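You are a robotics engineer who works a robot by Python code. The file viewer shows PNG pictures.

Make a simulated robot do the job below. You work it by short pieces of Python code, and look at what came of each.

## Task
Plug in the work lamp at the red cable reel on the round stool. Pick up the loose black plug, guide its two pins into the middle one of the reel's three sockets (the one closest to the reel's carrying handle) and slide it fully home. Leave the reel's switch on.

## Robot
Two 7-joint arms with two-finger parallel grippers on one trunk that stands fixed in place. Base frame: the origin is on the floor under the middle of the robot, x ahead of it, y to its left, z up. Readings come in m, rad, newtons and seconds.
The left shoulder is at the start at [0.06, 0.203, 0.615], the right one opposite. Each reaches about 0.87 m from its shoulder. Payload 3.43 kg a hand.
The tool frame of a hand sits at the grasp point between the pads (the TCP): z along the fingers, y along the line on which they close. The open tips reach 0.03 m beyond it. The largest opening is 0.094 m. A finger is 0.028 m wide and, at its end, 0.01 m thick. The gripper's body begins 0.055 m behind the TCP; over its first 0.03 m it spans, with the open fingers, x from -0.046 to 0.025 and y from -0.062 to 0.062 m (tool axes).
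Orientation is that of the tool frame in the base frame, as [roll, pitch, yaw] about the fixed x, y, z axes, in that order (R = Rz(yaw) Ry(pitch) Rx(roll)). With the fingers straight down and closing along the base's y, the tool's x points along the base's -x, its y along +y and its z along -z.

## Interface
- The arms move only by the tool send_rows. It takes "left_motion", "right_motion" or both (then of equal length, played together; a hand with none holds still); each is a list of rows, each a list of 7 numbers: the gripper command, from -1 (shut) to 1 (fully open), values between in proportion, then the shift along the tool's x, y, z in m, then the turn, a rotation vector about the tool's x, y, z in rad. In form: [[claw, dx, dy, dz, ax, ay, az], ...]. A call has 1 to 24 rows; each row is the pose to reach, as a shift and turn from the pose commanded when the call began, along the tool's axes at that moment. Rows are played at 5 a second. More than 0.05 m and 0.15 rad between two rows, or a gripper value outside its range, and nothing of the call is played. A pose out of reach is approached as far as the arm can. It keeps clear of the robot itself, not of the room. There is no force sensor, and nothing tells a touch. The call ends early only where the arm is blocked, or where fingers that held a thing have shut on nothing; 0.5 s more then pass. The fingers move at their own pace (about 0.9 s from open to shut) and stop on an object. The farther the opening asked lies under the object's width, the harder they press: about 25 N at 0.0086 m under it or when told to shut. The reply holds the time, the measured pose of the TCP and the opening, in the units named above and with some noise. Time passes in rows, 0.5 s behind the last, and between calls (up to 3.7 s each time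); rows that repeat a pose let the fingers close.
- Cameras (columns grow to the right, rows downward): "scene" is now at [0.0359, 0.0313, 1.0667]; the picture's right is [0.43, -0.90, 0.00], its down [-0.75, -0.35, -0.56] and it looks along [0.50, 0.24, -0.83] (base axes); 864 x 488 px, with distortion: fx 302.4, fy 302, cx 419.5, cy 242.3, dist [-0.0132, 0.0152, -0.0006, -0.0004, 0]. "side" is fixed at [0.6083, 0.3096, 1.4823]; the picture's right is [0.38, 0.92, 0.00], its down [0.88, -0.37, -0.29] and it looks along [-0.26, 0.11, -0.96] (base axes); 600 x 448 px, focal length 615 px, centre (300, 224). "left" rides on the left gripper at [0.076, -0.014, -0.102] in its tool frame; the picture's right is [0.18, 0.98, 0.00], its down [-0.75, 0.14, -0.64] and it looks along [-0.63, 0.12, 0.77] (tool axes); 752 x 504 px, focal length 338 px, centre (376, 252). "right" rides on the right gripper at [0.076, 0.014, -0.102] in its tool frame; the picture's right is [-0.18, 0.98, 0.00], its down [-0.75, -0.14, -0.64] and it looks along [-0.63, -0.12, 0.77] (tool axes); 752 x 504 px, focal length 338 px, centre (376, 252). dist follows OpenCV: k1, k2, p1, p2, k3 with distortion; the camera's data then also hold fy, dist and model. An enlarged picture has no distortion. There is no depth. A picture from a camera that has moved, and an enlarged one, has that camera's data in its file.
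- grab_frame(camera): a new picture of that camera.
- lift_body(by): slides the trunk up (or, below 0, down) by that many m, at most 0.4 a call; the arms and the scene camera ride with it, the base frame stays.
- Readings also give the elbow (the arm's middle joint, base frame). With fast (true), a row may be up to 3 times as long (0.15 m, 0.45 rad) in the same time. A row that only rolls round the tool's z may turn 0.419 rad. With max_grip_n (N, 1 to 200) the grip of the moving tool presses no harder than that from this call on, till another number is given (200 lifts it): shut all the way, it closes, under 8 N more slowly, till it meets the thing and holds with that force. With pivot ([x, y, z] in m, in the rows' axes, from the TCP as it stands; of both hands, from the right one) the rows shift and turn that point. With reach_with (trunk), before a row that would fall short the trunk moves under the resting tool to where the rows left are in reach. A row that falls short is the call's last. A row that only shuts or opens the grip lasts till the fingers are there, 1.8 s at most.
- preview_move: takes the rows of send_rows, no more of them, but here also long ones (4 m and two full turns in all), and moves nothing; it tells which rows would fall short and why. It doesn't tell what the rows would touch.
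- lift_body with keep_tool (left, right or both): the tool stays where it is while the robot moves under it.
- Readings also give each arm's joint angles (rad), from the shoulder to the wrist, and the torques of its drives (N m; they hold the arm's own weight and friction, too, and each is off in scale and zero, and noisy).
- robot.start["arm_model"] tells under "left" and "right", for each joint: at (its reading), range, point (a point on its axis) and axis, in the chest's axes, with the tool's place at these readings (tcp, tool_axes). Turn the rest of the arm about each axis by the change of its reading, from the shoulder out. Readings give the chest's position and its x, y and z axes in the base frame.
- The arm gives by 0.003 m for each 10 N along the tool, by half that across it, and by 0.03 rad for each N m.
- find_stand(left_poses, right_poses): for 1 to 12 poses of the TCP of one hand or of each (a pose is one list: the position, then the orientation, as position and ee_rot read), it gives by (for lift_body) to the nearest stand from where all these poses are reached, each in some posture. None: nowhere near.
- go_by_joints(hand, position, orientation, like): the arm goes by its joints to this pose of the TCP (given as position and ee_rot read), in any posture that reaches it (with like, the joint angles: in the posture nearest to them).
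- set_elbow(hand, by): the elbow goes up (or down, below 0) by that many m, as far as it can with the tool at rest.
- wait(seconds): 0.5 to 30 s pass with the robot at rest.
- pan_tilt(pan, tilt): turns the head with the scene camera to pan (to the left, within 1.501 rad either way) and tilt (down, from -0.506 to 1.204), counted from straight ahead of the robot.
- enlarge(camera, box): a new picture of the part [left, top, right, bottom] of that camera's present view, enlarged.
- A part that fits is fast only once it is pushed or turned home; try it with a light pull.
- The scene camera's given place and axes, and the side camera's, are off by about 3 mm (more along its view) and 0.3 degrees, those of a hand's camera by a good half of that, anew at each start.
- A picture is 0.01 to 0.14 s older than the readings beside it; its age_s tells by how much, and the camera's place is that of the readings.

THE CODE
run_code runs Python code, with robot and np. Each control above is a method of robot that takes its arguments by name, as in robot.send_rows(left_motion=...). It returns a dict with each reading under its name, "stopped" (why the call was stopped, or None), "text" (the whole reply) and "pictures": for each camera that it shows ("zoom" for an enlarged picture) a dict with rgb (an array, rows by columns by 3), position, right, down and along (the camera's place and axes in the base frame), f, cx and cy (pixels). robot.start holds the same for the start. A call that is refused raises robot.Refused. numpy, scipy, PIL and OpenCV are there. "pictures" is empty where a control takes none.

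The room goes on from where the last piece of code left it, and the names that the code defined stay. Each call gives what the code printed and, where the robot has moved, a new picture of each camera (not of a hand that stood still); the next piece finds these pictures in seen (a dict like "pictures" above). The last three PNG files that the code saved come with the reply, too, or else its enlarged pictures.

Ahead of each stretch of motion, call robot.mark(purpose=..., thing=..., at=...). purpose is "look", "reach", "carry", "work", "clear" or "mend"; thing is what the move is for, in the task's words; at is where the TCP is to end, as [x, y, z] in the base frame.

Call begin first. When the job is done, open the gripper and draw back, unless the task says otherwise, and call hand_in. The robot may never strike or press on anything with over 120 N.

Request:
begin()

```text
The code runs in /workdir/runs/start0.
time: 0.0
left_position: [0.3407, 0.3945, 0.8444]
left_ee_rot: [-3.139, -0.002, -3.141]
left_grip_width: 0.0939
left_joint angles: [0.183, -0.14, 0.061, 1.407, -0.349, 1.815, -0.218]
left_joint torques: [-2.04, -6.76, 2.91, -5.89, -0.04, 0.02, -0.05]
left_elbow: [0.0488, 0.3166, 0.9423]
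right_position: [0.3808, 0.0278, 0.8473]
right_ee_rot: [3.141, -0.002, 3.142]
right_grip_width: 0.0939
right_joint angles: [-0.707, 0.414, 0.23, 1.176, -0.309, 1.838, 0.89]
right_joint torques: [-3.31, -9.81, 3.56, -5.69, -0.05, -0.07, -0.08]
right_elbow: [0.1845, -0.1959, 0.9382]
trunk travel left (down, up): [-0.17, 0.08]
chest position: [0.0009, 0.0009, 0.6135]
chest axes: [[1.0, 0.0, -0.0016], [0.0, 1.0, -0.0011], [0.0016, 0.0011, 1.0]]
head pan, tilt: [0.44, 0.979]
at 0 s; pictures: scene, right, left, side
```

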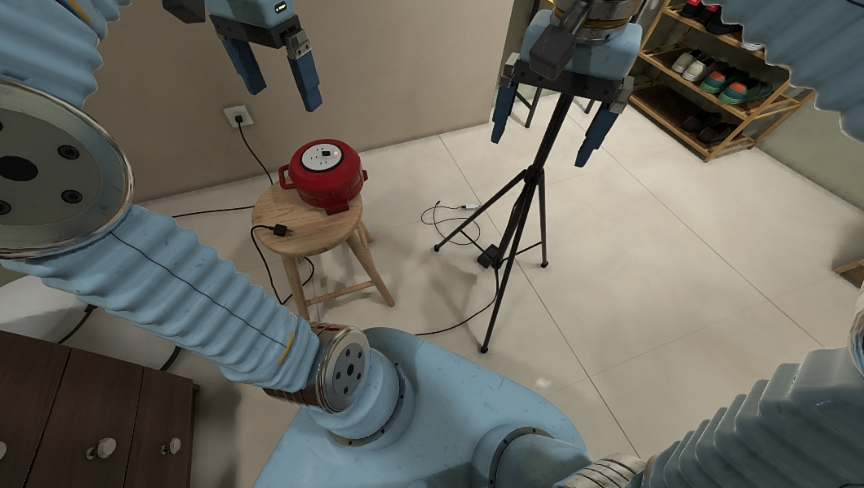

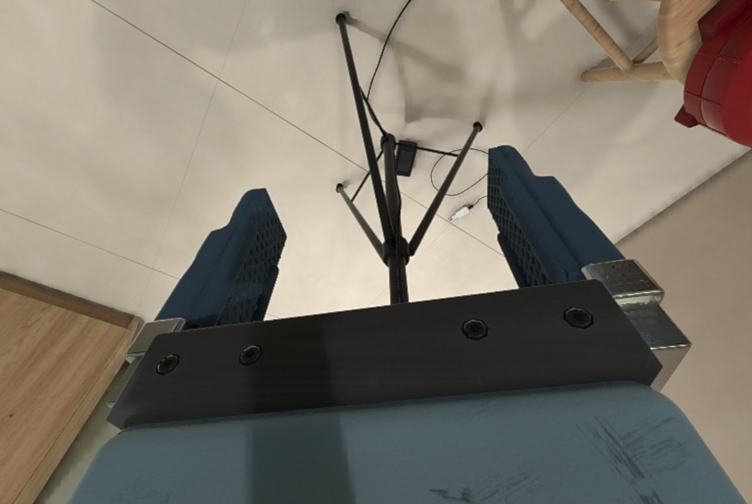

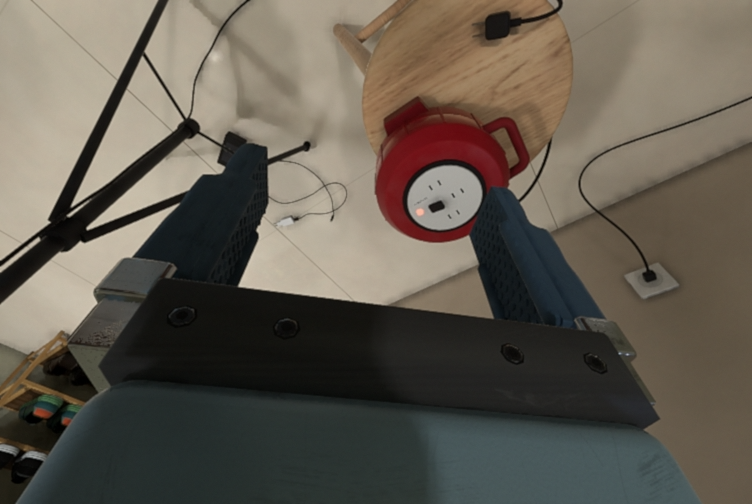

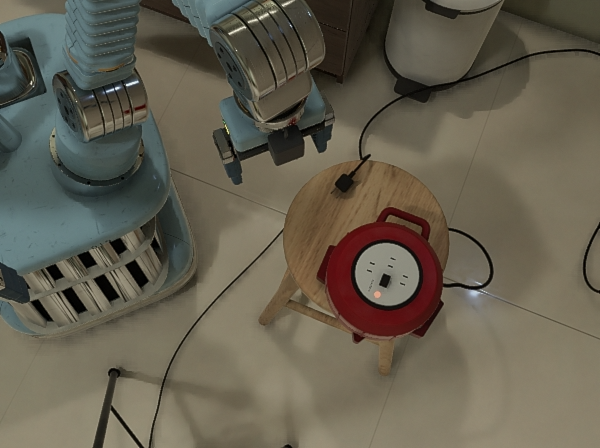

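```python
import json
from PIL import Image
S=robot.start
print(S.keys())
for k,v in S['pictures'].items():
    print(k,{a:b for a,b in v.items() if a!='rgb'})
print(S['arm_model'])
def save(p,name):
    Image.fromarray(p['rgb']).save(name)
z1=robot.enlarge(camera='side',box=[310,140,390,210])
print(z1['text'])
z2=robot.enlarge(camera='side',box=[340,225,440,320])
z3=robot.enlarge(camera='left',box=[460,0,560,70])
for z in (z1,z2,z3):
    p=z['pictures']['zoom'];print(p['rgb'].shape,{a:b for a,b in p.items() if a!='rgb'})
```

```text
dict_keys(['stopped', 'text', 'time', 'left_position', 'left_ee_rot', 'left_grip_width', 'left_joint angles', 'left_joint torques', 'left_elbow', 'right_position', 'right_ee_rot', 'right_grip_width', 'right_joint angles', 'right_joint torques', 'right_elbow', 'trunk travel left (down, up)', 'chest position', 'chest axes', 'head pan, tilt', 'pictures', 'arm_model'])
scene {'position': array([0.0359, 0.0313, 1.0667]), 'right': array([ 4.258e-01, -9.048e-01,  3.000e-04]), 'down': array([-0.7519, -0.354 , -0.5562]), 'along': array([ 0.5033,  0.2366, -0.8311]), 'f': 302.4, 'cx': 419.5, 'cy': 242.3, 'fy': 302.0, 'dist': array([-0.0132,  0.0152, -0.0006, -0.0004,  0.    ]), 'model': 'radial', 'age_s': 0.112}
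right {'position': array([0.306 , 0.0447, 0.9506]), 'right': array([ 0.1848,  0.9828, -0.0018]), 'down': array([ 0.7538, -0.1406,  0.6419]), 'along': array([ 0.6306, -0.1199, -0.7668]), 'f': 337.9, 'cx': 376.0, 'cy': 252.0, 'age_s': 0.115}
left {'position': array([0.2636, 0.3815, 0.9452]), 'right': array([-1.836e-01,  9.830e-01, -4.000e-04]), 'down': array([0.7547, 0.1412, 0.6407]), 'along': array([ 0.6298,  0.1173, -0.7678]), 'f': 337.9, 'cx': 376.0, 'cy': 252.0, 'age_s': 0.098}
side {'position': array([0.6083, 0.3096, 1.4823]), 'right': array([0.3846, 0.9231, 0.    ]), 'down': array([ 0.8845, -0.3685, -0.286 ]), 'along': array([-0.264 ,  0.11  , -0.9582]), 'f': 615.4, 'cx': 300.0, 'cy': 224.0, 'age_s': 0.103}
{'left': {'at': [0.18361, -0.13998, 0.06161, 1.40639, -0.34941, 1.81479, -0.21817], 'range': [[-2.25147, 2.25147], [-1.46608, 2.05949], [-2.56563, 2.56563], [0.03491, 2.56563], [-2.86234, 2.86234], [-2.00713, 2.00713], [-3.00197, 3.00197]], 'point': [[0.0593, 0.1468, -0.1507], [0.059, 0.2021, 0.0014], [0.0447, 0.2345, 0.0981], [0.0473, 0.316, 0.327], [0.1324, 0.3476, 0.385], [0.3364, 0.3928, 0.4376], [0.3365, 0.3929, 0.3676]], 'axis': [[-0.0015, 0.3419, 0.9398], [-0.182, 0.9239, -0.3364], [0.1387, -0.3146, -0.9391], [-0.1218, 0.9356, -0.3314], [-0.9469, -0.2097, -0.244], [-0.2164, 0.9763, 0.0007], [-0.0023, -0.0012, 1.0]], 'slides': [False, False, False, False, False, False, False], 'tcp': [0.3369, 0.393, 0.2326], 'tool_axes': [[-1.0, 0.0, -0.0023], [0.0, 1.0, 0.0012], [0.0023, 0.0012, -1.0]]}, 'right': {'at': [-0.70616, 0.41312, 0.23038, 1.17653, -0.3091, 1.83731, 0.89082], 'range': [[-2.25147, 2.25147], [-1.46608, 2.05949], [-2.56563, 2.56563], [0.03491, 2.56563], [-2.86234, 2.86234], [-2.00713, 2.00713], [-3.00197, 3.00197]], 'point': [[0.0593, -0.1478, -0.1511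], [0.059, -0.2035, 0.0009], [0.0903, -0.2107, 0.0988], [0.1827, -0.1969, 0.3231], [0.247, -0.1351, 0.3835], [0.3777, 0.0263, 0.4408], [0.3778, 0.0264, 0.3708]], 'axis': [[0.0015, 0.3439, -0.939], [-0.6493, 0.7145, 0.2606], [0.304, -0.0703, 0.9501], [-0.7913, 0.5367, 0.2929], [0.6066, 0.7494, 0.2656], [-0.7772, 0.6292, -0.0004], [0.0017, 0.0015, -1.0]], 'slides': [False, False, False, False, False, False, False], 'tcp': [0.378, 0.0266, 0.2358], 'tool_axes': [[-1.0, 0.0006, -0.0017], [0.0006, 1.0, 0.0015], [0.0017, 0.0015, -1.0]]}}
6.40 times; it has an f, cx and cy of its own
(448, 600, 3) {'position': array([0.6083, 0.3096, 1.4823]), 'right': array([0.3846, 0.9231, 0.    ]), 'down': array([ 0.8845, -0.3685, -0.286 ]), 'along': array([-0.264 ,  0.11  , -0.9582]), 'f': 3938.8, 'cx': -20.0, 'cy': 537.6, 'age_s': 0.103}
(448, 600, 3) {'position': array([0.6083, 0.3096, 1.4823]), 'right': array([0.3846, 0.9231, 0.    ]), 'down': array([ 0.8845, -0.3685, -0.286 ]), 'along': array([-0.264 ,  0.11  , -0.9582]), 'f': 2902.3, 'cx': -124.4, 'cy': -4.7, 'age_s': 0.103}
(504, 752, 3) {'position': array([0.2636, 0.3815, 0.9452]), 'right': array([-1.836e-01,  9.830e-01, -4.000e-04]), 'down': array([0.7547, 0.1412, 0.6407]), 'along': array([ 0.6298,  0.1173, -0.7678]), 'f': 2433.2, 'cx': -588.8, 'cy': 1814.4, 'age_s': 0.098}
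at 0 s; pictures: 002_zoom.png, 003_zoom.png, 004_zoom.png
```

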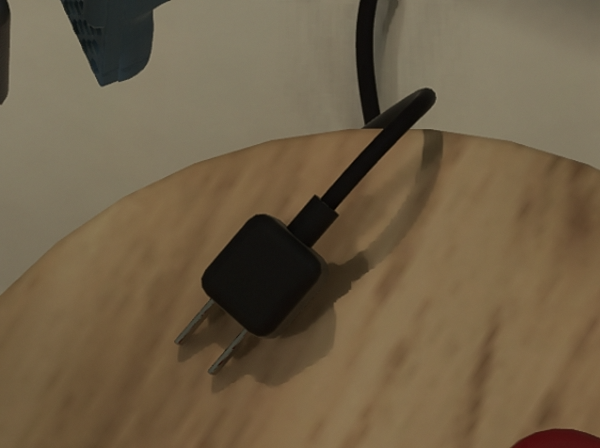

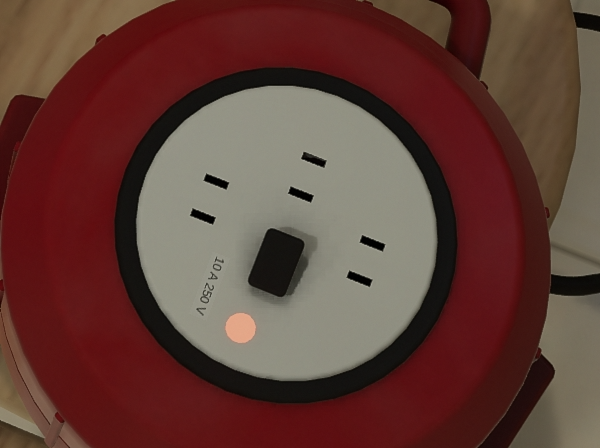

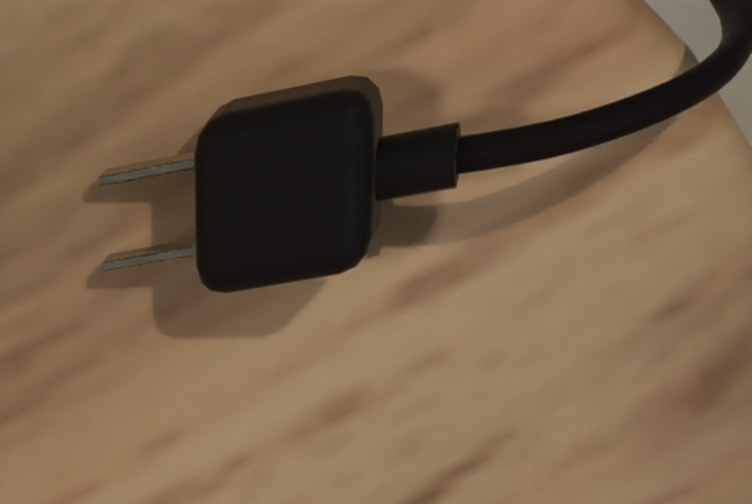

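```python
z4=robot.enlarge(camera='left',box=[390,155,500,235])
z5=robot.enlarge(camera='scene',box=[245,205,325,255])
z6=robot.enlarge(camera='scene',box=[275,130,375,190])
for z in (z4,z5,z6):
    p=z['pictures']['zoom'];print(p['rgb'].shape,{a:b for a,b in p.items() if a!='rgb'})
```

```text
(504, 752, 3) {'position': array([0.2636, 0.3815, 0.9452]), 'right': array([-1.836e-01,  9.830e-01, -4.000e-04]), 'down': array([0.7547, 0.1412, 0.6407]), 'along': array([ 0.6298,  0.1173, -0.7678]), 'f': 2129.1, 'cx': -58.7, 'cy': 611.1, 'age_s': 0.098}
(486, 864, 3) {'position': array([0.0359, 0.0313, 1.0667]), 'right': array([ 4.258e-01, -9.048e-01,  3.000e-04]), 'down': array([-0.7519, -0.354 , -0.5562]), 'along': array([ 0.5033,  0.2366, -0.8311]), 'f': 2931.1, 'cx': 1737.8, 'cy': 361.9, 'age_s': 0.112}
(486, 864, 3) {'position': array([0.0359, 0.0313, 1.0667]), 'right': array([ 4.258e-01, -9.048e-01,  3.000e-04]), 'down': array([-0.7519, -0.354 , -0.5562]), 'along': array([ 0.5033,  0.2366, -0.8311]), 'f': 2441.9, 'cx': 1196.1, 'cy': 909.3, 'age_s': 0.112}
at 0 s; pictures: 005_zoom.png, 006_zoom.png, 007_zoom.png
```

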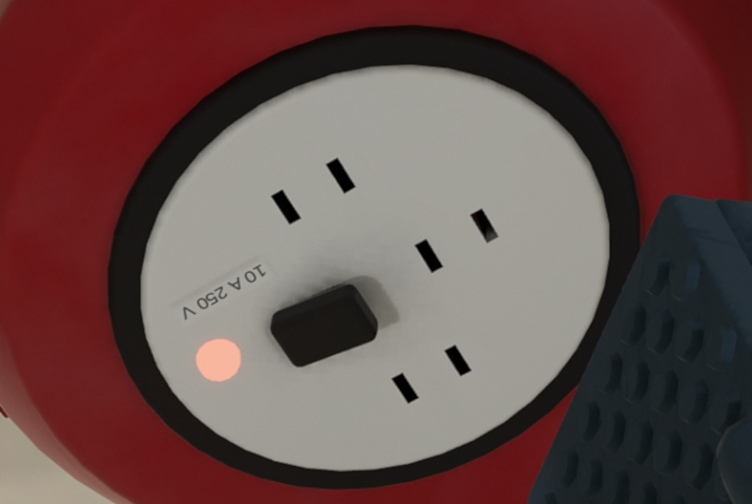

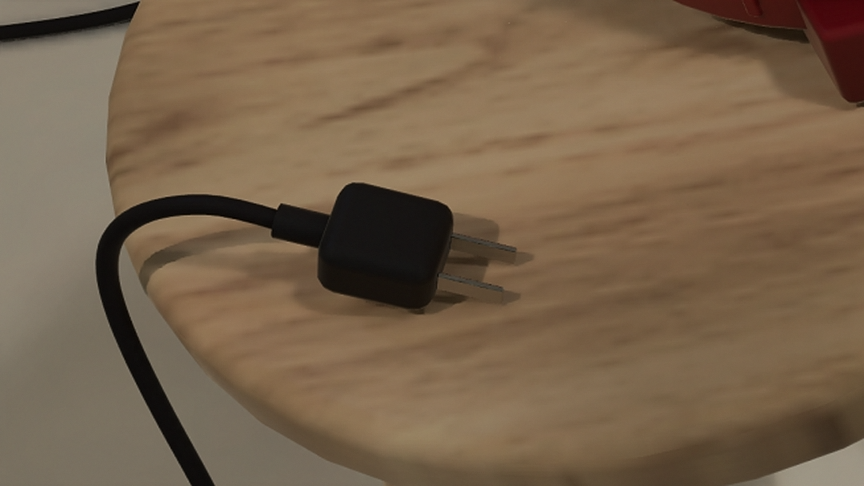

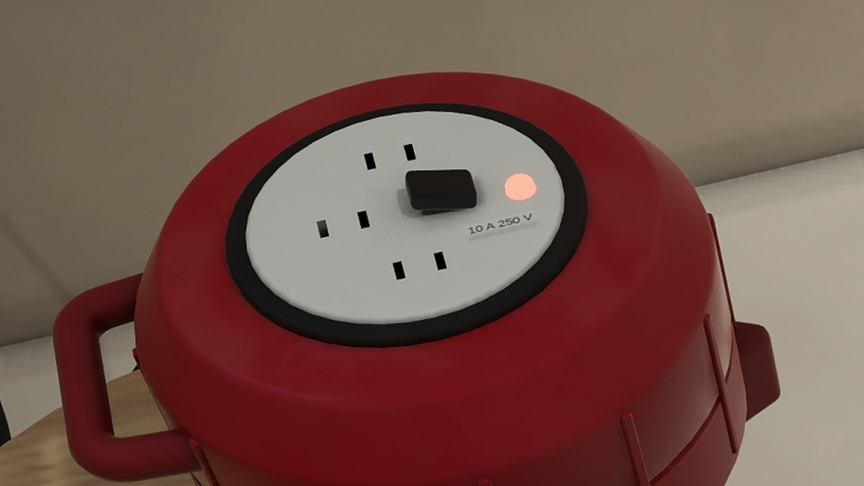

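```python
from scipy.spatial.transform import Rotation as Rot
import cv2
from scipy import ndimage as ndi
np.set_printoptions(precision=4,suppress=True,linewidth=160)
Z=lambda z:z['pictures']['zoom']
def ray(p,uv):
    d=p['along']+p['right']*(uv[0]-p['cx'])/p['f']+p['down']*(uv[1]-p['cy'])/p.get('fy',p['f'])
    return np.array(p['position']),d/np.linalg.norm(d)
def proj(p,X):
    d=np.array(X)-p['position']
    return np.array([p['cx']+p['f']*(d@p['right'])/(d@p['along']),p['cy']+p.get('fy',p['f'])*(d@p['down'])/(d@p['along'])])
def tri(obs):
    A=np.zeros((3,3));b=np.zeros(3);rs=[ray(p,uv) for p,uv in obs]
    for o,d in rs:
        M=np.eye(3)-np.outer(d,d);A+=M;b+=M@o
    X=np.linalg.solve(A,b)
    return X,[np.linalg.norm(np.cross(X-o,d))*1000 for o,d in rs]
def onz(p,uv,z):
    o,d=ray(p,uv);return o+d*(z-o[2])/d[2]
def blob(p,uv,r=22,th=None):
    g=p['rgb'].astype(float).mean(2);u,v=int(uv[0]),int(uv[1])
    w=g[v-r:v+r+1,u-r:u+r+1];bg=np.median(w);m=w<(bg*0.7)
    l,n=ndi.label(m);k=l[r,r]
    if k==0:return np.array(uv,float)
    ys,xs=np.nonzero(l==k);return np.array([xs.mean()+u-r+.5,ys.mean()+v-r+.5])
F={'Ao':[(216,181),(341,175),(399,270)],'Ai':[(203,216),(286,207),(440,260)],'Mo':[(314,159),(484,225),(323,228)],'Mi':[(301,194),(429,255),(363,219)],'Co':[(372,243),(458,361),(370,160)],'Ci':[(359,278),(405,388),(409,151)]}
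ps=[Z(z2),Z(z4),Z(z6)]
SL={};SLobs={}
for k,v in F.items():
    obs=[(p,blob(p,uv)) for p,uv in zip(ps,v)];SLobs[k]=obs
    X,e=tri(obs);SL[k]=X;print(k,X,np.round(e,1),[o[1] for o in obs])
for a in 'AMC':
    d=SL[a+'o']-SL[a+'i'];print(a,d,np.linalg.norm(d),np.degrees(np.arctan2(d[1],d[0])))
d=SL['Co']-SL['Ao'];print(d,np.degrees(np.arctan2(d[1],d[0])))
pp=[Z(z1),Z(z3),Z(z5)]
G={'tip1':[(177,342),(100,181),(503,288)],'tip2':[(210,373),(103,267),(516,248)],'relief_end':[(328,205),(458,156),(277,221)]}
for k,v in G.items():
    X,e=tri(list(zip(pp,v)));print(k,X,np.round(e,1))
```

```text
Ao [0.4543 0.4969 0.5558] [2.5 2.7 0.3] [array([216.401 , 181.6238]), array([340.7911, 175.6118]), array([399.0333, 270.5182])]
Ai [0.4632 0.488  0.5558] [2.5 2.7 0.3] [array([202.8738, 216.5146]), array([286.0229, 207.1427]), array([440.3272, 261.    ])]
Mo [0.4598 0.5294 0.5559] [2.5 2.7 0.4] [array([313.9729, 159.8251]), array([484.319 , 225.5679]), array([322.9076, 228.965 ])]
Mi [0.4688 0.5206 0.5558] [2.5 2.7 0.4] [array([300.9604, 194.5891]), array([428.9745, 255.9815]), array([363.6519, 219.6329])]
Co [0.4923 0.5352 0.5557] [2.5 2.7 0.5] [array([372.5246, 243.3818]), array([457.8902, 360.5413]), array([370.027 , 161.3581])]
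Ci [0.5013 0.5263 0.5557] [2.5 2.7 0.5] [array([359.4563, 278.767 ]), array([405.2798, 388.1658]), array([409.774 , 152.4521])]
A [-0.009   0.0089  0.    ] 0.012612716858790835 135.22851760617053
M [-0.009   0.0088  0.    ] 0.012583458850053493 135.3750212249438
C [-0.0089  0.0089  0.    ] 0.012604793475460943 135.20371578423013
[ 0.0381  0.0383 -0.0001] 45.163560734731796
tip1 [0.2932 0.5022 0.4531] [2.4 2.7 0.4]
tip2 [0.3049 0.5072 0.4531] [2.5 2.8 0.3]
relief_end [0.2781 0.553  0.4717] [2.4 2.8 0.5]
at 0 s; pictures: none, as the robot has not moved
```

```python
z7=robot.enlarge(camera='scene',box=[200,10,350,120])
z8=robot.enlarge(camera='scene',box=[470,60,650,180])
z9=robot.enlarge(camera='side',box=[200,90,350,195])
```

```text
at 0 s; pictures: 008_zoom.png, 009_zoom.png, 010_zoom.png
```

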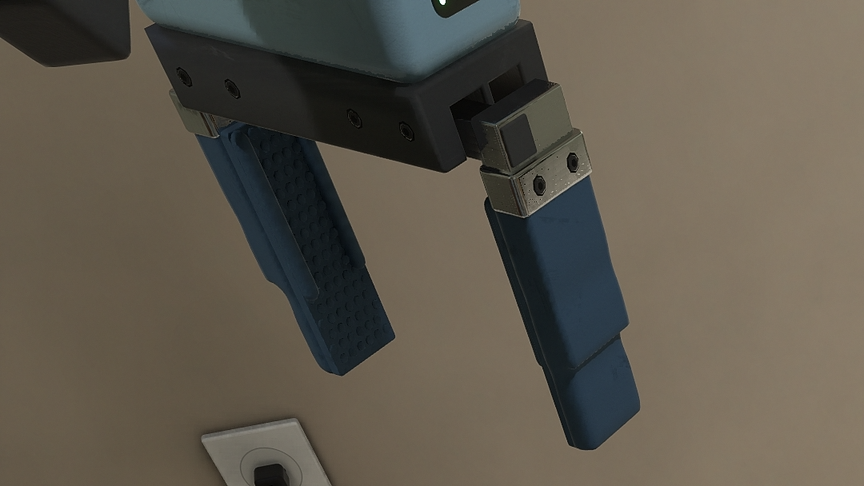

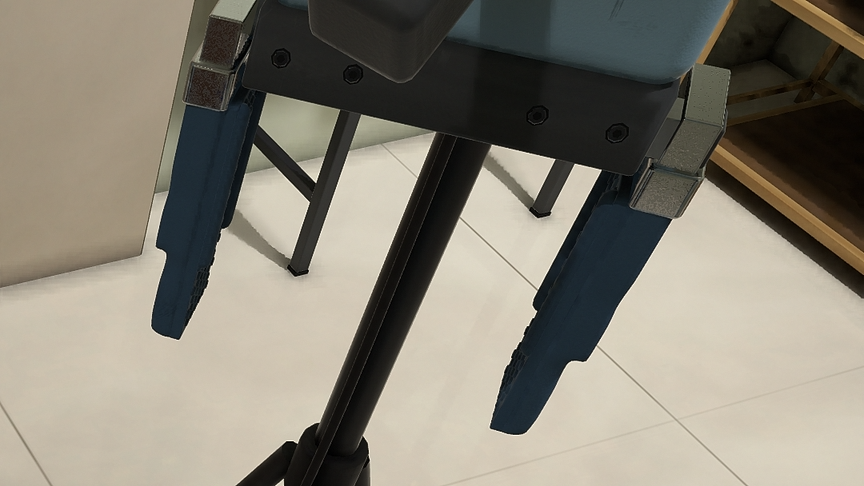

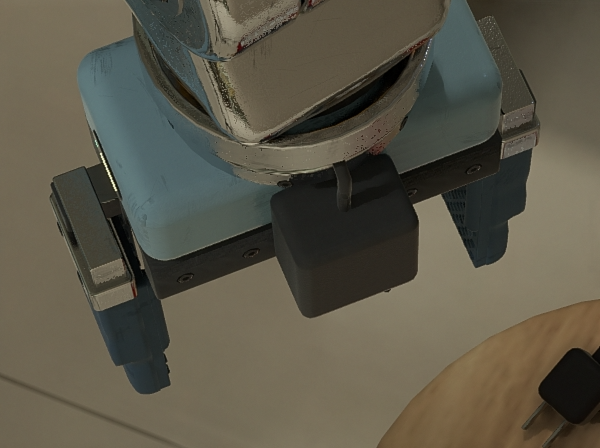

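```python
def pose(r,h='left'):
    return np.array(r[h+'_position']),Rot.from_euler('xyz',r[h+'_ee_rot']).as_matrix()
P0,R0=pose(S)
def onplane(p,uv,pt,n):
    o,d=ray(p,uv);return o+d*((pt-o)@n)/(d@n)
for uv in [(342,375),(395,337),(317,295),(365,264)]:
    X=onplane(Z(z7),uv,P0+R0[:,1]*0.047,R0[:,1]);print(uv,R0.T@(X-P0))
L=S['pictures']['left']
for uv,s in [((492,186),1),((470,236),1),((266,147),-1),((268,197),-1)]:
    X=onplane(L,uv,P0+R0[:,1]*0.047*s,R0[:,1]);print(uv,R0.T@(X-P0))
print('cam in tool',R0.T@(L['position']-P0),R0.T@L['right'],R0.T@L['down'],R0.T@L['along'])
za=robot.enlarge(camera='side',box=[328,165,364,202])
zb=robot.enlarge(camera='scene',box=[265,218,303,242])
zc=robot.enlarge(camera='left',box=[468,4,530,48])
def bright(p,name,g=0.5):
    a=(p['rgb']/255.)**g;Image.fromarray((a*255).astype(np.uint8)).save(name)
bright(Z(za),'a.png');bright(Z(zb),'b.png');bright(Z(zc),'c.png')
```

```text
(342, 375) [0.0148 0.047  0.0318]
(395, 337) [-0.0117  0.047   0.0318]
(317, 295) [0.0104 0.047  0.0069]
(365, 264) [-0.0121  0.047   0.0072]
(492, 186) [0.0182 0.047  0.0244]
(470, 236) [-0.0077  0.047   0.0236]
(266, 147) [ 0.0141 -0.047   0.033 ]
(268, 197) [-0.0106 -0.047   0.0345]
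cam in tool [ 0.0773 -0.0132 -0.1006] [ 0.183   0.9831 -0.0018] [-0.7535  0.1391 -0.6426] [-0.6314  0.1189  0.7662]
at 0 s; pictures: a.png, b.png, c.png
```

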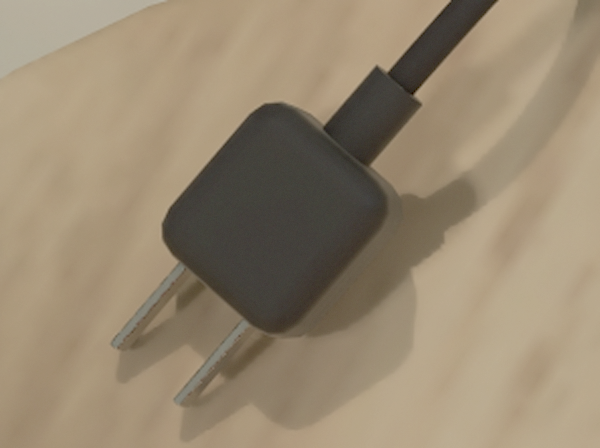

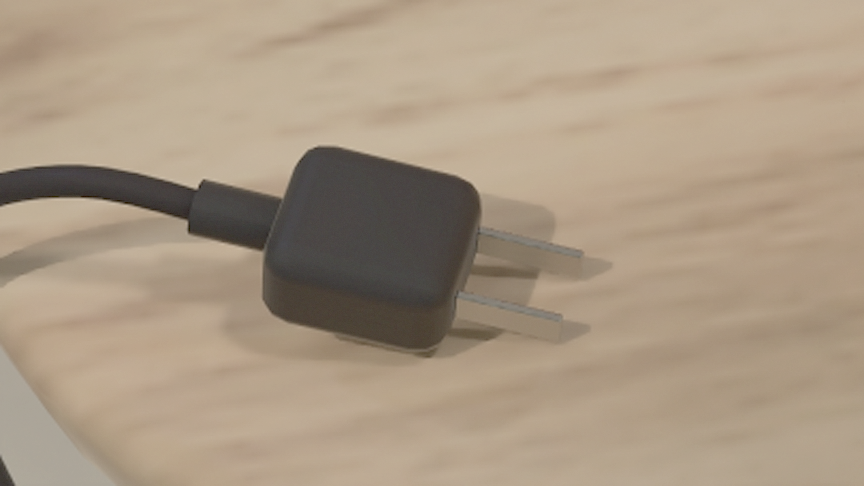

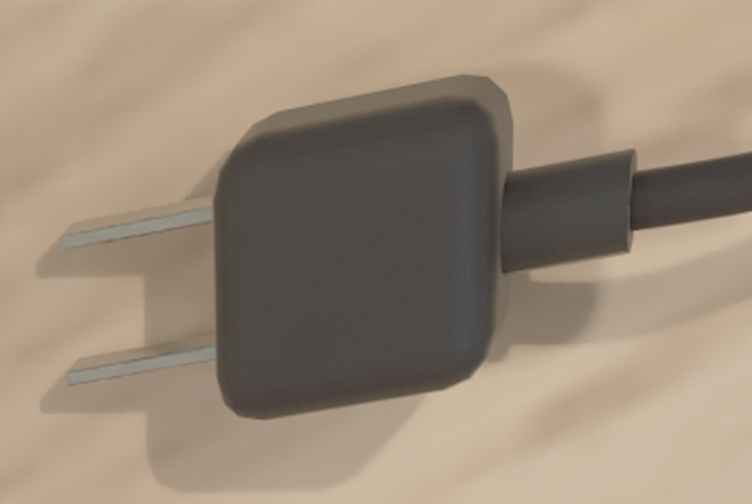

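```python
for i in range(3):
    g=robot.grab_frame(camera='left');print(g['text'][:300]);p=g['pictures']['left'];print(g.keys(),p['position'],p['along'],p['right'])
```

```text
taken
dict_keys(['stopped', 'text', 'taken', 'pictures']) [0.2636 0.3815 0.9452] [ 0.6298  0.1173 -0.7678] [-0.1836  0.983  -0.0004]
taken
dict_keys(['stopped', 'text', 'taken', 'pictures']) [0.2636 0.3815 0.9452] [ 0.6298  0.1173 -0.7678] [-0.1836  0.983  -0.0004]
taken
dict_keys(['stopped', 'text', 'taken', 'pictures']) [0.2636 0.3815 0.9452] [ 0.6298  0.1173 -0.7678] [-0.1836  0.983  -0.0004]
at 0 s; pictures: none, as the robot has not moved
```

```python
from scipy.optimize import least_squares
from scipy.spatial import ConvexHull
def corr(p,c,local=False):
    q=dict(p);B=np.c_[p['right'],p['down'],p['along']]
    U,_,Vt=np.linalg.svd(B);B=U@Vt
    q['position']=p['position']+B@c[:3];B2=B@Rot.from_rotvec(c[3:]).as_matrix()
    q['right'],q['down'],q['along']=B2.T;return q
names=['side','left','scene']
pts={k:list(zip(names,*zip(*v))) for k,v in SLobs.items()}
pq=[Z(za),Z(zc),Z(zb)]
G2={'t1':[(116,346),(62,243),(561,317)],'t2':[(180,403),(69,378),(583,254)]}
for k,v in G2.items(): pts[k]=list(zip(names,pq,v))
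def res(x):
    C={n:x[6*i:6*i+6] for i,n in enumerate(names)};r=[]
    for n in names:
        s=0.55 if n=='left' else 1
        r+=list(C[n][:3]/(np.array([.0017,.0017,.003])*s))+list(C[n][3:]/(0.0035*s))
    for j,(k,o) in enumerate(pts.items()):
        X=x[18+3*j:21+3*j]
        for n,p,uv in o:
            q=corr(p,C[n]);d=np.linalg.norm(X-q['position'])
            r+=list((proj(q,X)-uv)/p['f']*d/0.00015)
    return np.array(r)
x0=np.r_[np.zeros(18),np.concatenate([tri([(p,uv) for n,p,uv in o])[0] for o in pts.values()])]
sol=least_squares(res,x0,x_scale=0.001);print(sol.cost)
C={n:sol.x[6*i:6*i+6] for i,n in enumerate(names)};print(C)
PT={k:sol.x[18+3*j:21+3*j] for j,k in enumerate(pts)};print(PT)
pc=[corr(p,C[n]) for n,p in zip(names,pq)]
for k,v in {'rel':[(400,85),(632,201),(196,207)]}.items(): print(k,tri(list(zip(pc,v))))
# pin top-edge directions from lines in 3 views
for lines in ([[(116,346),(183,264)],[(62,243),(212,215)],[(561,317),(458,294)]],[[(180,403),(246,322)],[(69,378),(214,353)],[(583,254),(481,231)]]):
    N=np.array([np.cross(ray(p,l[0])[1],ray(p,l[1])[1]) for p,l in zip(pc,lines)]);N/=np.linalg.norm(N,axis=1)[:,None]
    u,s,vt=np.linalg.svd(N);print(vt[2],s)
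print(PT['t2']-PT['t1'])
```

```text
2.447028905897216
{'side': array([ 0.0011, -0.0005,  0.    ,  0.0016,  0.0025, -0.002 ]), 'left': array([-0.0005, -0.0002,  0.0005, -0.    , -0.0008,  0.0003]), 'scene': array([-0.0003, -0.0003, -0.0016,  0.0009, -0.0012,  0.001 ])}
{'Ao': array([0.4541, 0.4984, 0.5573]), 'Ai': array([0.463 , 0.4895, 0.5573]), 'Mo': array([0.4596, 0.5309, 0.5573]), 'Mi': array([0.4686, 0.522 , 0.5573]), 'Co': array([0.4922, 0.5367, 0.5572]), 'Ci': array([0.5011, 0.5278, 0.5572]), 't1': array([0.2932, 0.504 , 0.4542]), 't2': array([0.3048, 0.5092, 0.4537])}
rel (array([0.278 , 0.5545, 0.4732]), [np.float64(0.09475348894371319), np.float64(0.20112488015880817), np.float64(0.1706522682965265)])
[-0.3765  0.8341  0.4031] [1.6527 0.5179 0.0214]
[ 0.3786 -0.8323 -0.4049] [1.6523 0.519  0.0232]
[ 0.0115  0.0052 -0.0005]
at 0 s; pictures: none, as the robot has not moved
```

```python
def unit(v): v=np.array(v,float);return v/np.linalg.norm(v)
a0=unit([0.3776,-0.833,-0.404]);w0=PT['t2']-PT['t1'];w0=unit(w0-a0*(w0@a0));n0=np.cross(a0,w0);print(a0,w0,n0)
# body silhouette points
sil=[[(264,104),(282,103),(305,115),(385,183),(400,200),(398,222),(370,265),(335,308),(305,335),(275,334),(225,305),(172,253),(163,222),(190,182),(230,130)],
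     [(213,200),(215,300),(217,385),(235,412),(265,419),(350,404),(440,390),(475,372),(495,335),(512,145),(508,98),(488,78),(462,74),(370,93),(280,112),(247,130)],
     [(320,146),(345,148),(400,163),(460,179),(478,193),(481,220),(453,320),(440,345),(420,350),(350,336),(283,320),(264,298),(263,255),(282,200),(298,160)]]
sph=np.array([[np.cos(t)*np.cos(f),np.cos(t)*np.sin(f),np.sin(t)] for t in np.linspace(-np.pi/2,np.pi/2,13) for f in np.linspace(0,2*np.pi,24,endpoint=False)])
def rbox(L,W,T,r):
    cs=np.array([[-L/2+sx*(L/2-r),sy*(W/2-r),sz*(T/2-r)] for sx in(-1,1) for sy in(-1,1) for sz in(-1,1)])
    return (cs[:,None]+r*sph[None]).reshape(-1,3)
def projN(p,X):
    d=X-p['position'];z=d@p['along']
    return np.c_[p['cx']+p['f']*(d@p['right'])/z,p['cy']+p['f']*(d@p['down'])/z]
def hulldist(uv,q):
    h=ConvexHull(uv);return (np.array(q)@h.equations[:,:2].T+h.equations[:,2]).max(1)
Rp0=np.c_[a0,w0,n0]
pinl=[[[(116,346),(183,264)],[(62,243),(212,215)],[(561,317),(458,294)]],[[(180,403),(246,322)],[(69,378),(214,353)],[(583,254),(481,231)]]]
def res2(x):
    O=x[:3];R=Rp0@Rot.from_rotvec(x[3:6]).as_matrix();L_,W,T,r,PL,PW,RL=x[6:]
    X=O+rbox(L_,W,T,r)@R.T;out=[]
    for p,s in zip(pc,sil): out+=list(hulldist(projN(p,X),s))
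    for sy,ls in zip((-1,1),pinl):
        for p,l in zip(pc,ls):
            t=proj(p,O+R@[PL,sy*.00635,PW/2]);b=proj(p,O+R@[0,sy*.00635,PW/2]);out+=list(t-l[0]);d=unit(t-b);e=np.array(l[1])-b;out.append(d[0]*e[1]-d[1]*e[0])
    for p,uv in zip(pc,[(400,85),(632,201),(196,207)]): out+=list(proj(p,O+R@[-RL,0,0])-uv)
    return np.array(out)
x0=np.r_[(PT['t1']+PT['t2'])/2-a0*.016-n0*.003,0,0,0,.028,.025,.016,.004,.016,.0064,.04]
s2=least_squares(res2,x0,x_scale=0.001);print(s2.x,np.std(s2.fun))
Op=s2.x[:3];Rp=Rp0@Rot.from_rotvec(s2.x[3:6]).as_matrix();print(Rp)
dims=s2.x[6:]
print('pin low',Op+Rp@[dims[4],.00635,-dims[5]/2],Op+Rp@[dims[4],-.00635,-dims[5]/2],'body low',(Op+rbox(*dims[:4])@Rp.T)[:,2].min())
pcs=[corr(p,C[n]) for n,p in zip(names,ps)]
zd=robot.enlarge(camera='side',box=[370,255,405,292]);ze=robot.enlarge(camera='left',box=[420,180,475,220]);zf=robot.enlarge(camera='scene',box=[308,144,342,164])
bright(Z(zd),'a.png');bright(Z(ze),'b.png');bright(Z(zf),'c.png')
```

```text
[ 0.3777 -0.8331 -0.4041] [ 0.9043  0.4257 -0.0325] [ 0.1991 -0.3531  0.9142]
[ 0.2927  0.5207  0.4578  0.0487 -0.0161 -0.0121  0.0278  0.0259  0.0201  0.0052  0.0157  0.0054  0.0399] 1.5094493857269404
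[[ 0.3694  0.9173  0.1487]
 [-0.8439  0.3981 -0.3596]
 [-0.3891  0.0074  0.9212]]
pin low [0.304  0.511  0.4492] [0.2923 0.5059 0.4491] body low 0.4501624039467782
at 0 s; pictures: a.png, b.png, c.png
```

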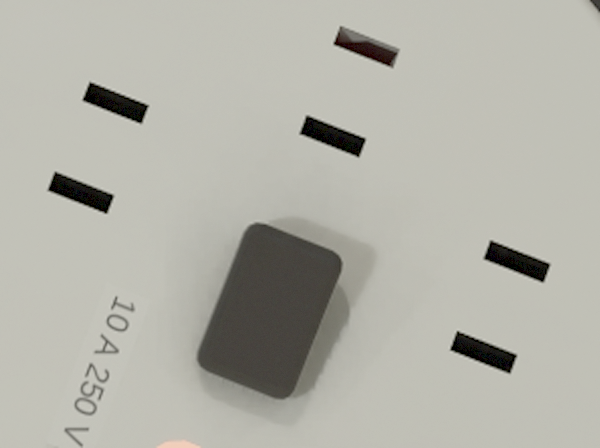

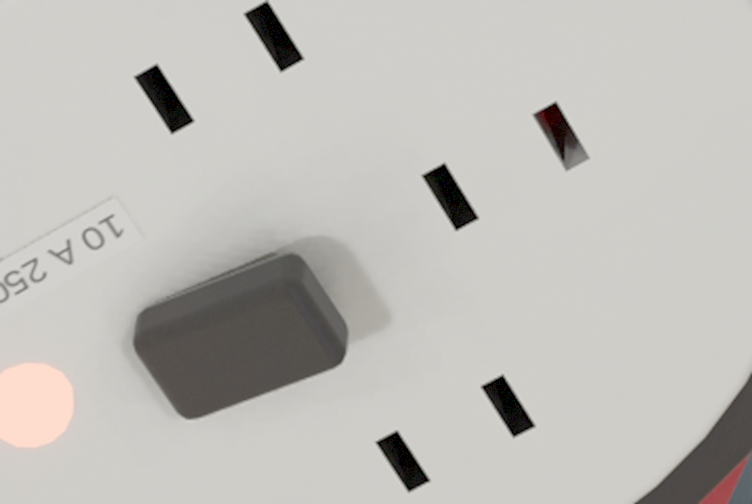

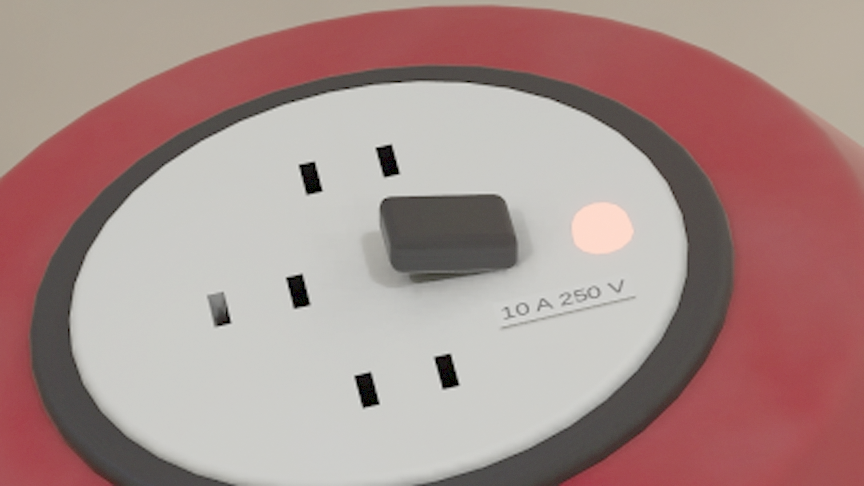

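```python
pw=[corr(Z(z),C[n]) for n,z in zip(names,(zd,ze,zf))]
M=(PT['Mo']+PT['Mi'])/2;us=unit(PT['Mi']-PT['Mo']+PT['Ai']-PT['Ao']+PT['Ci']-PT['Co']);vs=unit(PT['Co']+PT['Ci']-PT['Ao']-PT['Ai']);print(M,us,vs)
def loc(X): d=X-M;return np.array([d@us,d@vs,d[2]])*1000
for v in ([(254,229),(293,282),(397,240)],[(336,261),(338,358),(386,202)],[(204,361),(142,338),(508,228)],[(288,392),(190,412),(499,199)]):
    X,e=tri(list(zip(pw,v)));print(loc(X),np.round(e,2))
for uv in [(307,116),(300,133),(359,157),(366,138)]: print(loc(onz(pw[0],uv,M[2])))
for uv in [(422,176),(444,164),(478,218),(457,230)]: print(loc(onz(pw[1],uv,M[2])))
sd=corr(S['pictures']['side'],C['side'])
for uv in [(283,235),(365,160),(449,235),(326,275),(443,280),(383,222),(385,338),(403,213)]: print(uv,onz(sd,uv,0.449),onz(sd,uv,0.53))
# cable
sc=corr(Z(z5),C['scene']);s1=corr(Z(z1),C['side']);l3=corr(Z(z3),C['left'])
print(tri([(s1,(430,97)),(sc,(110,255))]))
for uv in [(362,140),(400,98),(480,75),(560,50),(280,232),(200,315),(150,440)]:print(uv,onz(sd,uv,0.003))
zg=robot.enlarge(camera='scene',box=[150,100,560,380])
```

```text
[0.4641 0.5265 0.5573] [ 0.7093 -0.7049 -0.0015] [ 0.705   0.7092 -0.0025]
[23.447  -5.628   9.3125] [0.24 0.53 0.4 ]
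[23.5194  5.2919  8.7975] [0.04 0.07 0.04]
[40.5541 -5.6789  6.114 ] [0.58 1.24 0.97]
[40.4863  5.6166  4.2324] [0.16 0.24 0.18]
[ 5.0361 -3.9037  0.    ]
[ 7.4554 -3.9724  0.    ]
[7.5429 4.0243 0.    ]
[4.8811 4.0102 0.    ]
[ 7.6056 -3.9146  0.    ]
[ 5.0955 -3.9005  0.    ]
[5.0484 3.9176 0.    ]
[7.4957 3.9791 0.    ]
(283, 235) [0.33   0.3975 0.449 ] [0.3518 0.3907 0.53  ]
(365, 160) [0.2562 0.5877 0.449 ] [0.2838 0.566  0.53  ]
(449, 235) [0.4409 0.6652 0.449 ] [0.454  0.6374 0.53  ]
(326, 275) [0.4241 0.4388 0.449 ] [0.4385 0.4288 0.53  ]
(443, 280) [0.5086 0.62   0.449 ] [0.5164 0.5957 0.53  ]
(383, 222) [0.3753 0.5687 0.449 ] [0.3935 0.5485 0.53  ]
(385, 338) [0.5596 0.4873 0.449 ] [0.5634 0.4734 0.53  ]
(403, 213) [0.3737 0.6082 0.449 ] [0.3921 0.5849 0.53  ]
(array([0.2558, 0.5968, 0.4612]), [np.float64(0.4592329796433767), np.float64(0.4592329796431995)])
(362, 140) [0.0498 0.7232 0.003 ]
(400, 98) [-0.023   0.8674  0.003 ]
(480, 75) [-0.003   1.0974  0.003 ]
(560, 50) [0.0121 1.3364 0.003 ]
(280, 232) [0.1999 0.431  0.003 ]
(200, 315) [0.3186 0.1757 0.003 ]
(150, 440) [ 0.5421 -0.0255  0.003 ]
at 0 s; pictures: 020_zoom.png
```

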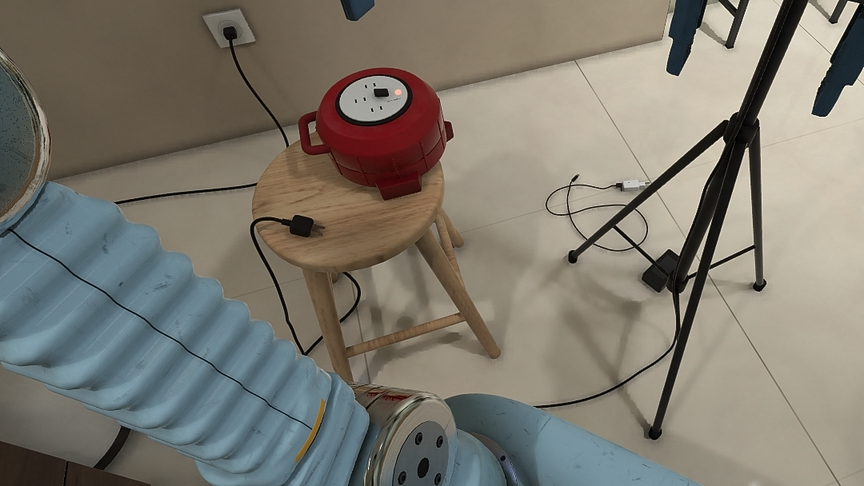

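```python
from scipy.spatial.transform import Slerp
CMD={'P':np.array([0.340,0.395,0.8442]),'R':np.diag([-1.,1,-1])}
LOG=[]
def gval(w): return float(np.clip(2*w/0.094-1,-1,1))
def torows(path,base=None):
    b=base or CMD
    return [[float(g)]+list(map(float,b['R'].T@(P-b['P'])))+list(map(float,Rot.from_matrix(b['R'].T@R).as_rotvec())) for P,R,g in path]
def steps(path):
    Ps=[CMD['P']]+[p[0] for p in path];Rs=[CMD['R']]+[p[1] for p in path]
    return max(np.linalg.norm(Ps[i+1]-Ps[i]) for i in range(len(path))),max(Rot.from_matrix(Rs[i].T@Rs[i+1]).magnitude() for i in range(len(path)))
def play(path,**kw):
    r=robot.send_rows(left_motion=torows(path),**kw)
    CMD['P'],CMD['R'],CMD['g']=np.array(path[-1][0]),np.array(path[-1][1]),path[-1][2]
    P,R=pose(r);LOG.append((dict(CMD),r))
    print('stopped',r['stopped'],'t',r['time'],'P',P,'err mm',(P-CMD['P'])*1000,'rot err',Rot.from_matrix(R@CMD['R'].T).as_rotvec(),'grip',r['left_grip_width'])
    print(' q',r['left_joint angles'],'tau',r['left_joint torques'],'chest',r['chest position'])
    if 'left' in r['pictures']:
        L=r['pictures']['left'];print(' cam in tool',R.T@(L['position']-P),'in cmd',CMD['R'].T@(L['position']-CMD['P']))
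    return r
ease=lambda t:0.5-0.5*np.cos(np.pi*t)
def slerp(Ra,Rb,s): return Ra@Rot.from_rotvec(s*Rot.from_matrix(Ra.T@Rb).as_rotvec()).as_matrix()
th=np.radians(20)
def grasp(Op,Rp,s0=0.0145,xo=0.002):
    a,w,n=Rp.T
    zt=np.cos(th)*a-np.sin(th)*n;xt=np.sin(th)*a+np.cos(th)*n;yt=np.cross(zt,xt)
    return Op-a*s0+xt*xo-zt*0.03,np.c_[xt,yt,zt]
Pg,Rg=grasp(Op,Rp);print(Pg,Rg,'low corner',Pg+Rg@[-.014,0,.03])
Ppre=Pg-Rg[:,2]*0.04+np.array([0,0,0.012])
def bez(c,s):
    c=[np.array(x,float) for x in c]
    while len(c)>1:c=[(1-s)*c[i]+s*c[i+1] for i in range(len(c)-1)]
    return c[0]
N=24
e2=lambda t:0.75*ease(t)+0.25*t
path1=[(bez([CMD['P'],CMD['P']+[-0.03,0.10,-0.04],Ppre-Rg[:,2]*0.05+[0,0,0.07],Ppre],ease(t)),slerp(CMD['R'],Rg,e2(t)),gval(0.094+(0.05-0.094)*min(1,t*1.5))) for t in np.arange(1,N+1)/N]
print(steps(path1))
print(robot.preview_move(left_motion=torows(path1))['text'])
n_ins=-unit([vs[0],vs[1],0]);a_ins=np.array([0,0,-1.]);Rins=np.c_[a_ins,np.cross(n_ins,a_ins),n_ins]
Pi,Ri=grasp(M,Rins);print(Pi,Ri)
print(robot.preview_move(left_motion=torows([path1[8],path1[15],path1[-1],(Pg,Rg,0),(Pg+[0,0,.1],Rg,0),(Pi+[0,0,.05],Ri,0),(Pi,Ri,0)]))['text'])
```

```text
[0.279  0.5518 0.4853] [[ 0.2661 -0.9173  0.2963]
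 [-0.6266 -0.3981 -0.67  ]
 [ 0.7325 -0.0074 -0.6807]] low corner [0.2842 0.5405 0.4547]
(np.float64(0.029161400593805138), 0.1237680204353377)
every row is in reach
[0.4556 0.5178 0.5993] [[-0.6625 -0.7092  0.2411]
 [-0.6664  0.705   0.2426]
 [-0.342   0.     -0.9397]]
every row is in reach
at 0 s; pictures: scene, side
```

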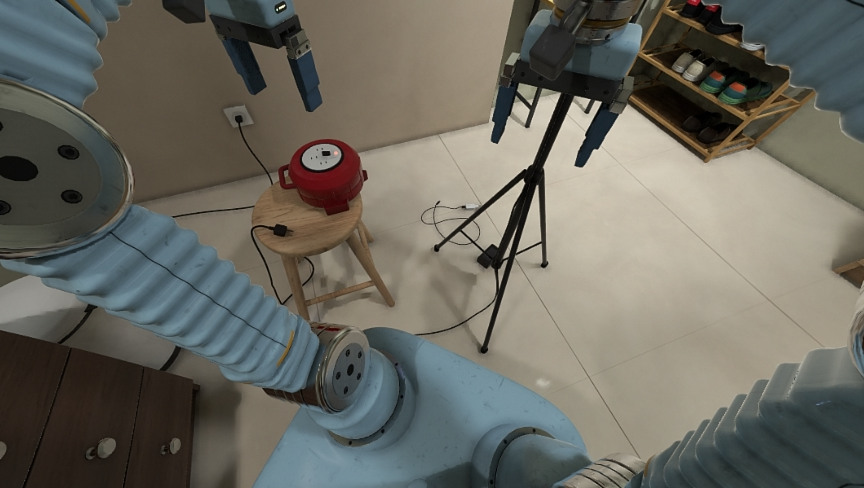

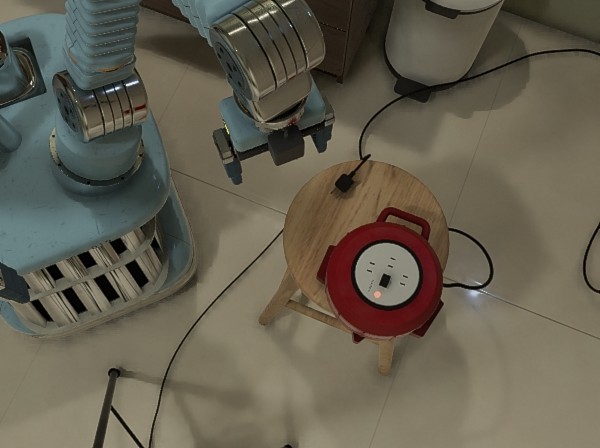

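```python
robot.mark(purpose='reach',thing='loose black plug',at=[float(x) for x in Pg])
r1=play(path1)
print(r1['text'])
```

```text
stopped None t 6.0 P [0.2655 0.577  0.5264] err mm [-1.6615 -1.5944  1.8416] rot err [-0.0013 -0.0019  0.0005] grip 0.0503
 q [0.883, 0.466, -0.546, 1.501, 0.597, 1.634, 0.408] tau [-2.59, -18.05, -0.6, -5.35, 0.26, 0.75, -0.08] chest [0.0009, 0.0014, 0.6135]
time: 6.0
left_position: [0.2655, 0.577, 0.5264]
left_ee_rot: [-3.129, -0.824, -1.17]
left_grip_width: 0.0503
left_joint angles: [0.883, 0.466, -0.546, 1.501, 0.597, 1.634, 0.408]
left_joint torques: [-2.59, -18.05, -0.6, -5.35, 0.26, 0.75, -0.08]
left_elbow: [0.1608, 0.4485, 0.8384]
right_position: [0.3811, 0.0277, 0.8475]
right_ee_rot: [-3.14, -0.002, 3.142]
right_grip_width: 0.0939
right_joint angles: [-0.705, 0.412, 0.23, 1.176, -0.309, 1.84, 0.888]
right_joint torques: [-3.41, -9.38, 3.65, -5.77, -0.09, 0.01, -0.05]
right_elbow: [0.1845, -0.1959, 0.9382]
left joints allow a turn about the tool's z of: [3.665, -2.967]
trunk travel left (down, up): [-0.17, 0.08]
chest position: [0.0009, 0.0014, 0.6135]
chest axes: [[1.0, 0.0, -0.0017], [0.0, 1.0, -0.0019], [0.0017, 0.0019, 1.0]]
head pan, tilt: [0.44, 0.979]
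at 6 s; pictures: scene, left, side
```

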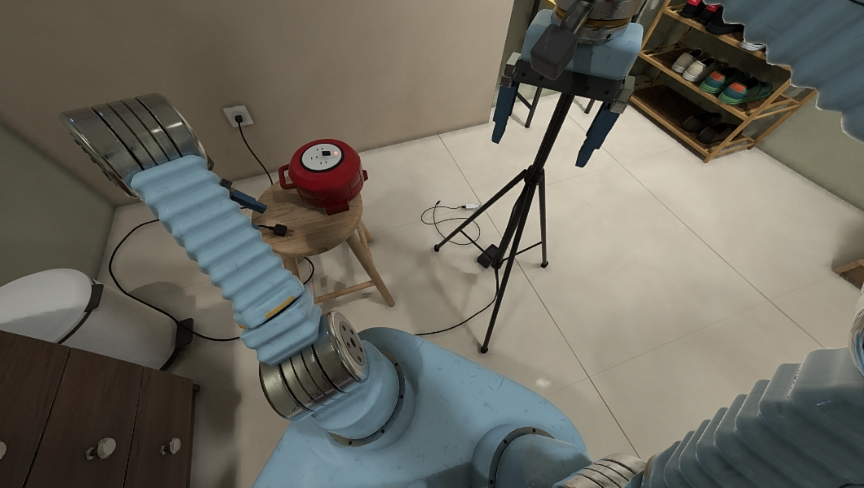

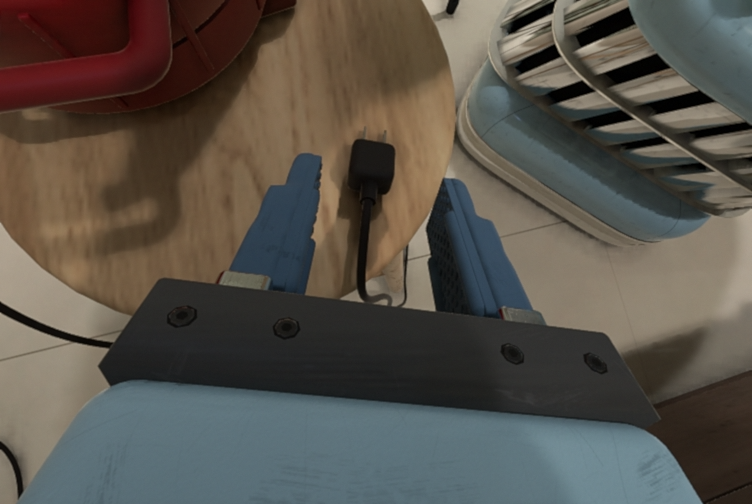

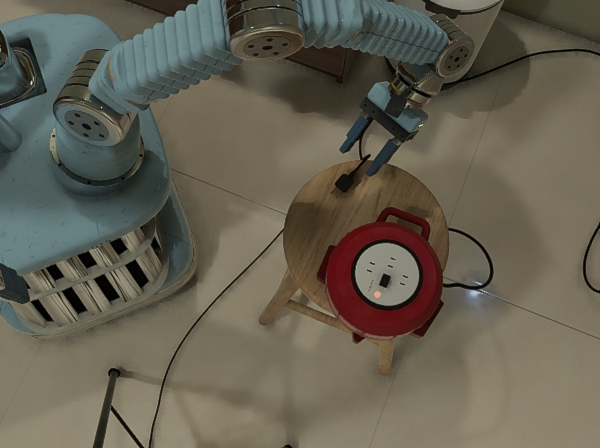

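```python
L=seen['left'];P,R=pose(r1)
print({a:b for a,b in L.items() if a!='rgb'})
print('cam in tool',R.T@(L['position']-P),R.T@L['right'],R.T@L['along'],'in cmd',CMD['R'].T@(L['position']-CMD['P']),CMD['R'].T@L['right'],CMD['R'].T@L['along'])
y1=Z(robot.enlarge(camera='left',box=[280,110,480,230]));y2=Z(robot.enlarge(camera='side',box=[315,115,415,200]));y3=Z(robot.enlarge(camera='scene',box=[222,180,312,245]))
y4=Z(robot.enlarge(camera='left',box=[320,120,430,210]))
def draw(p,name,plug=None,tool=None,width=0.05,pts=[],g=0.55):
    im=np.ascontiguousarray((((p['rgb']/255.)**g)*255).astype(np.uint8))
    def pl(uv,c,closed=True): cv2.polylines(im,[np.round((uv-.5)*16).astype(np.int32)],closed,c,1,cv2.LINE_AA,4)
    if plug is not None:
        O,Rr=plug;uv=projN(p,O+rbox(*dims[:4])@Rr.T);pl(uv[ConvexHull(uv).vertices],(0,255,0))
        for sy in(-1,1):
            X=np.array([[x,sy*.00635+y,z] for x in(0,dims[4]) for y in(-.00075,.00075) for z in(-dims[5]/2,dims[5]/2)]);uv=projN(p,O+X@Rr.T);pl(uv[ConvexHull(uv).vertices],(255,255,0))
    if tool is not None:
        O,Rr=tool
        for sy in(-1,1): pl(projN(p,O+np.array([[.013,sy*width/2,0],[.013,sy*width/2,.03],[-.013,sy*width/2,.03],[-.013,sy*width/2,0]])@Rr.T),(255,0,255),False)
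    for X in pts:
        u=proj(p,X);pl(np.array([u-[5,0],u+[5,0]]),(0,255,255),False);pl(np.array([u-[0,5],u+[0,5]]),(0,255,255),False)
    Image.fromarray(im).save(name)
for p,n,f in zip((y1,y2,y3),('left','side','scene'),'abc'): draw(corr(p,C[n]),f+'.png',(Op,Rp),(P,R),0.0503)
```

```text
{'position': array([0.2676, 0.6042, 0.6508]), 'right': array([-0.8532, -0.5062,  0.1261]), 'down': array([-0.5195,  0.8466, -0.116 ]), 'along': array([-0.0481, -0.1645, -0.9852]), 'f': 337.9, 'cx': 376.0, 'cy': 252.0, 'age_s': 0.105}
cam in tool [ 0.0748 -0.0138 -0.1021] [ 0.183   0.9832 -0.0003] [-0.6329  0.1181  0.7652] in cmd [ 0.0765 -0.0115 -0.103 ] [0.1825 0.9832 0.0005] [-0.6314  0.1169  0.7666]
at 6 s; pictures: a.png, b.png, c.png
```

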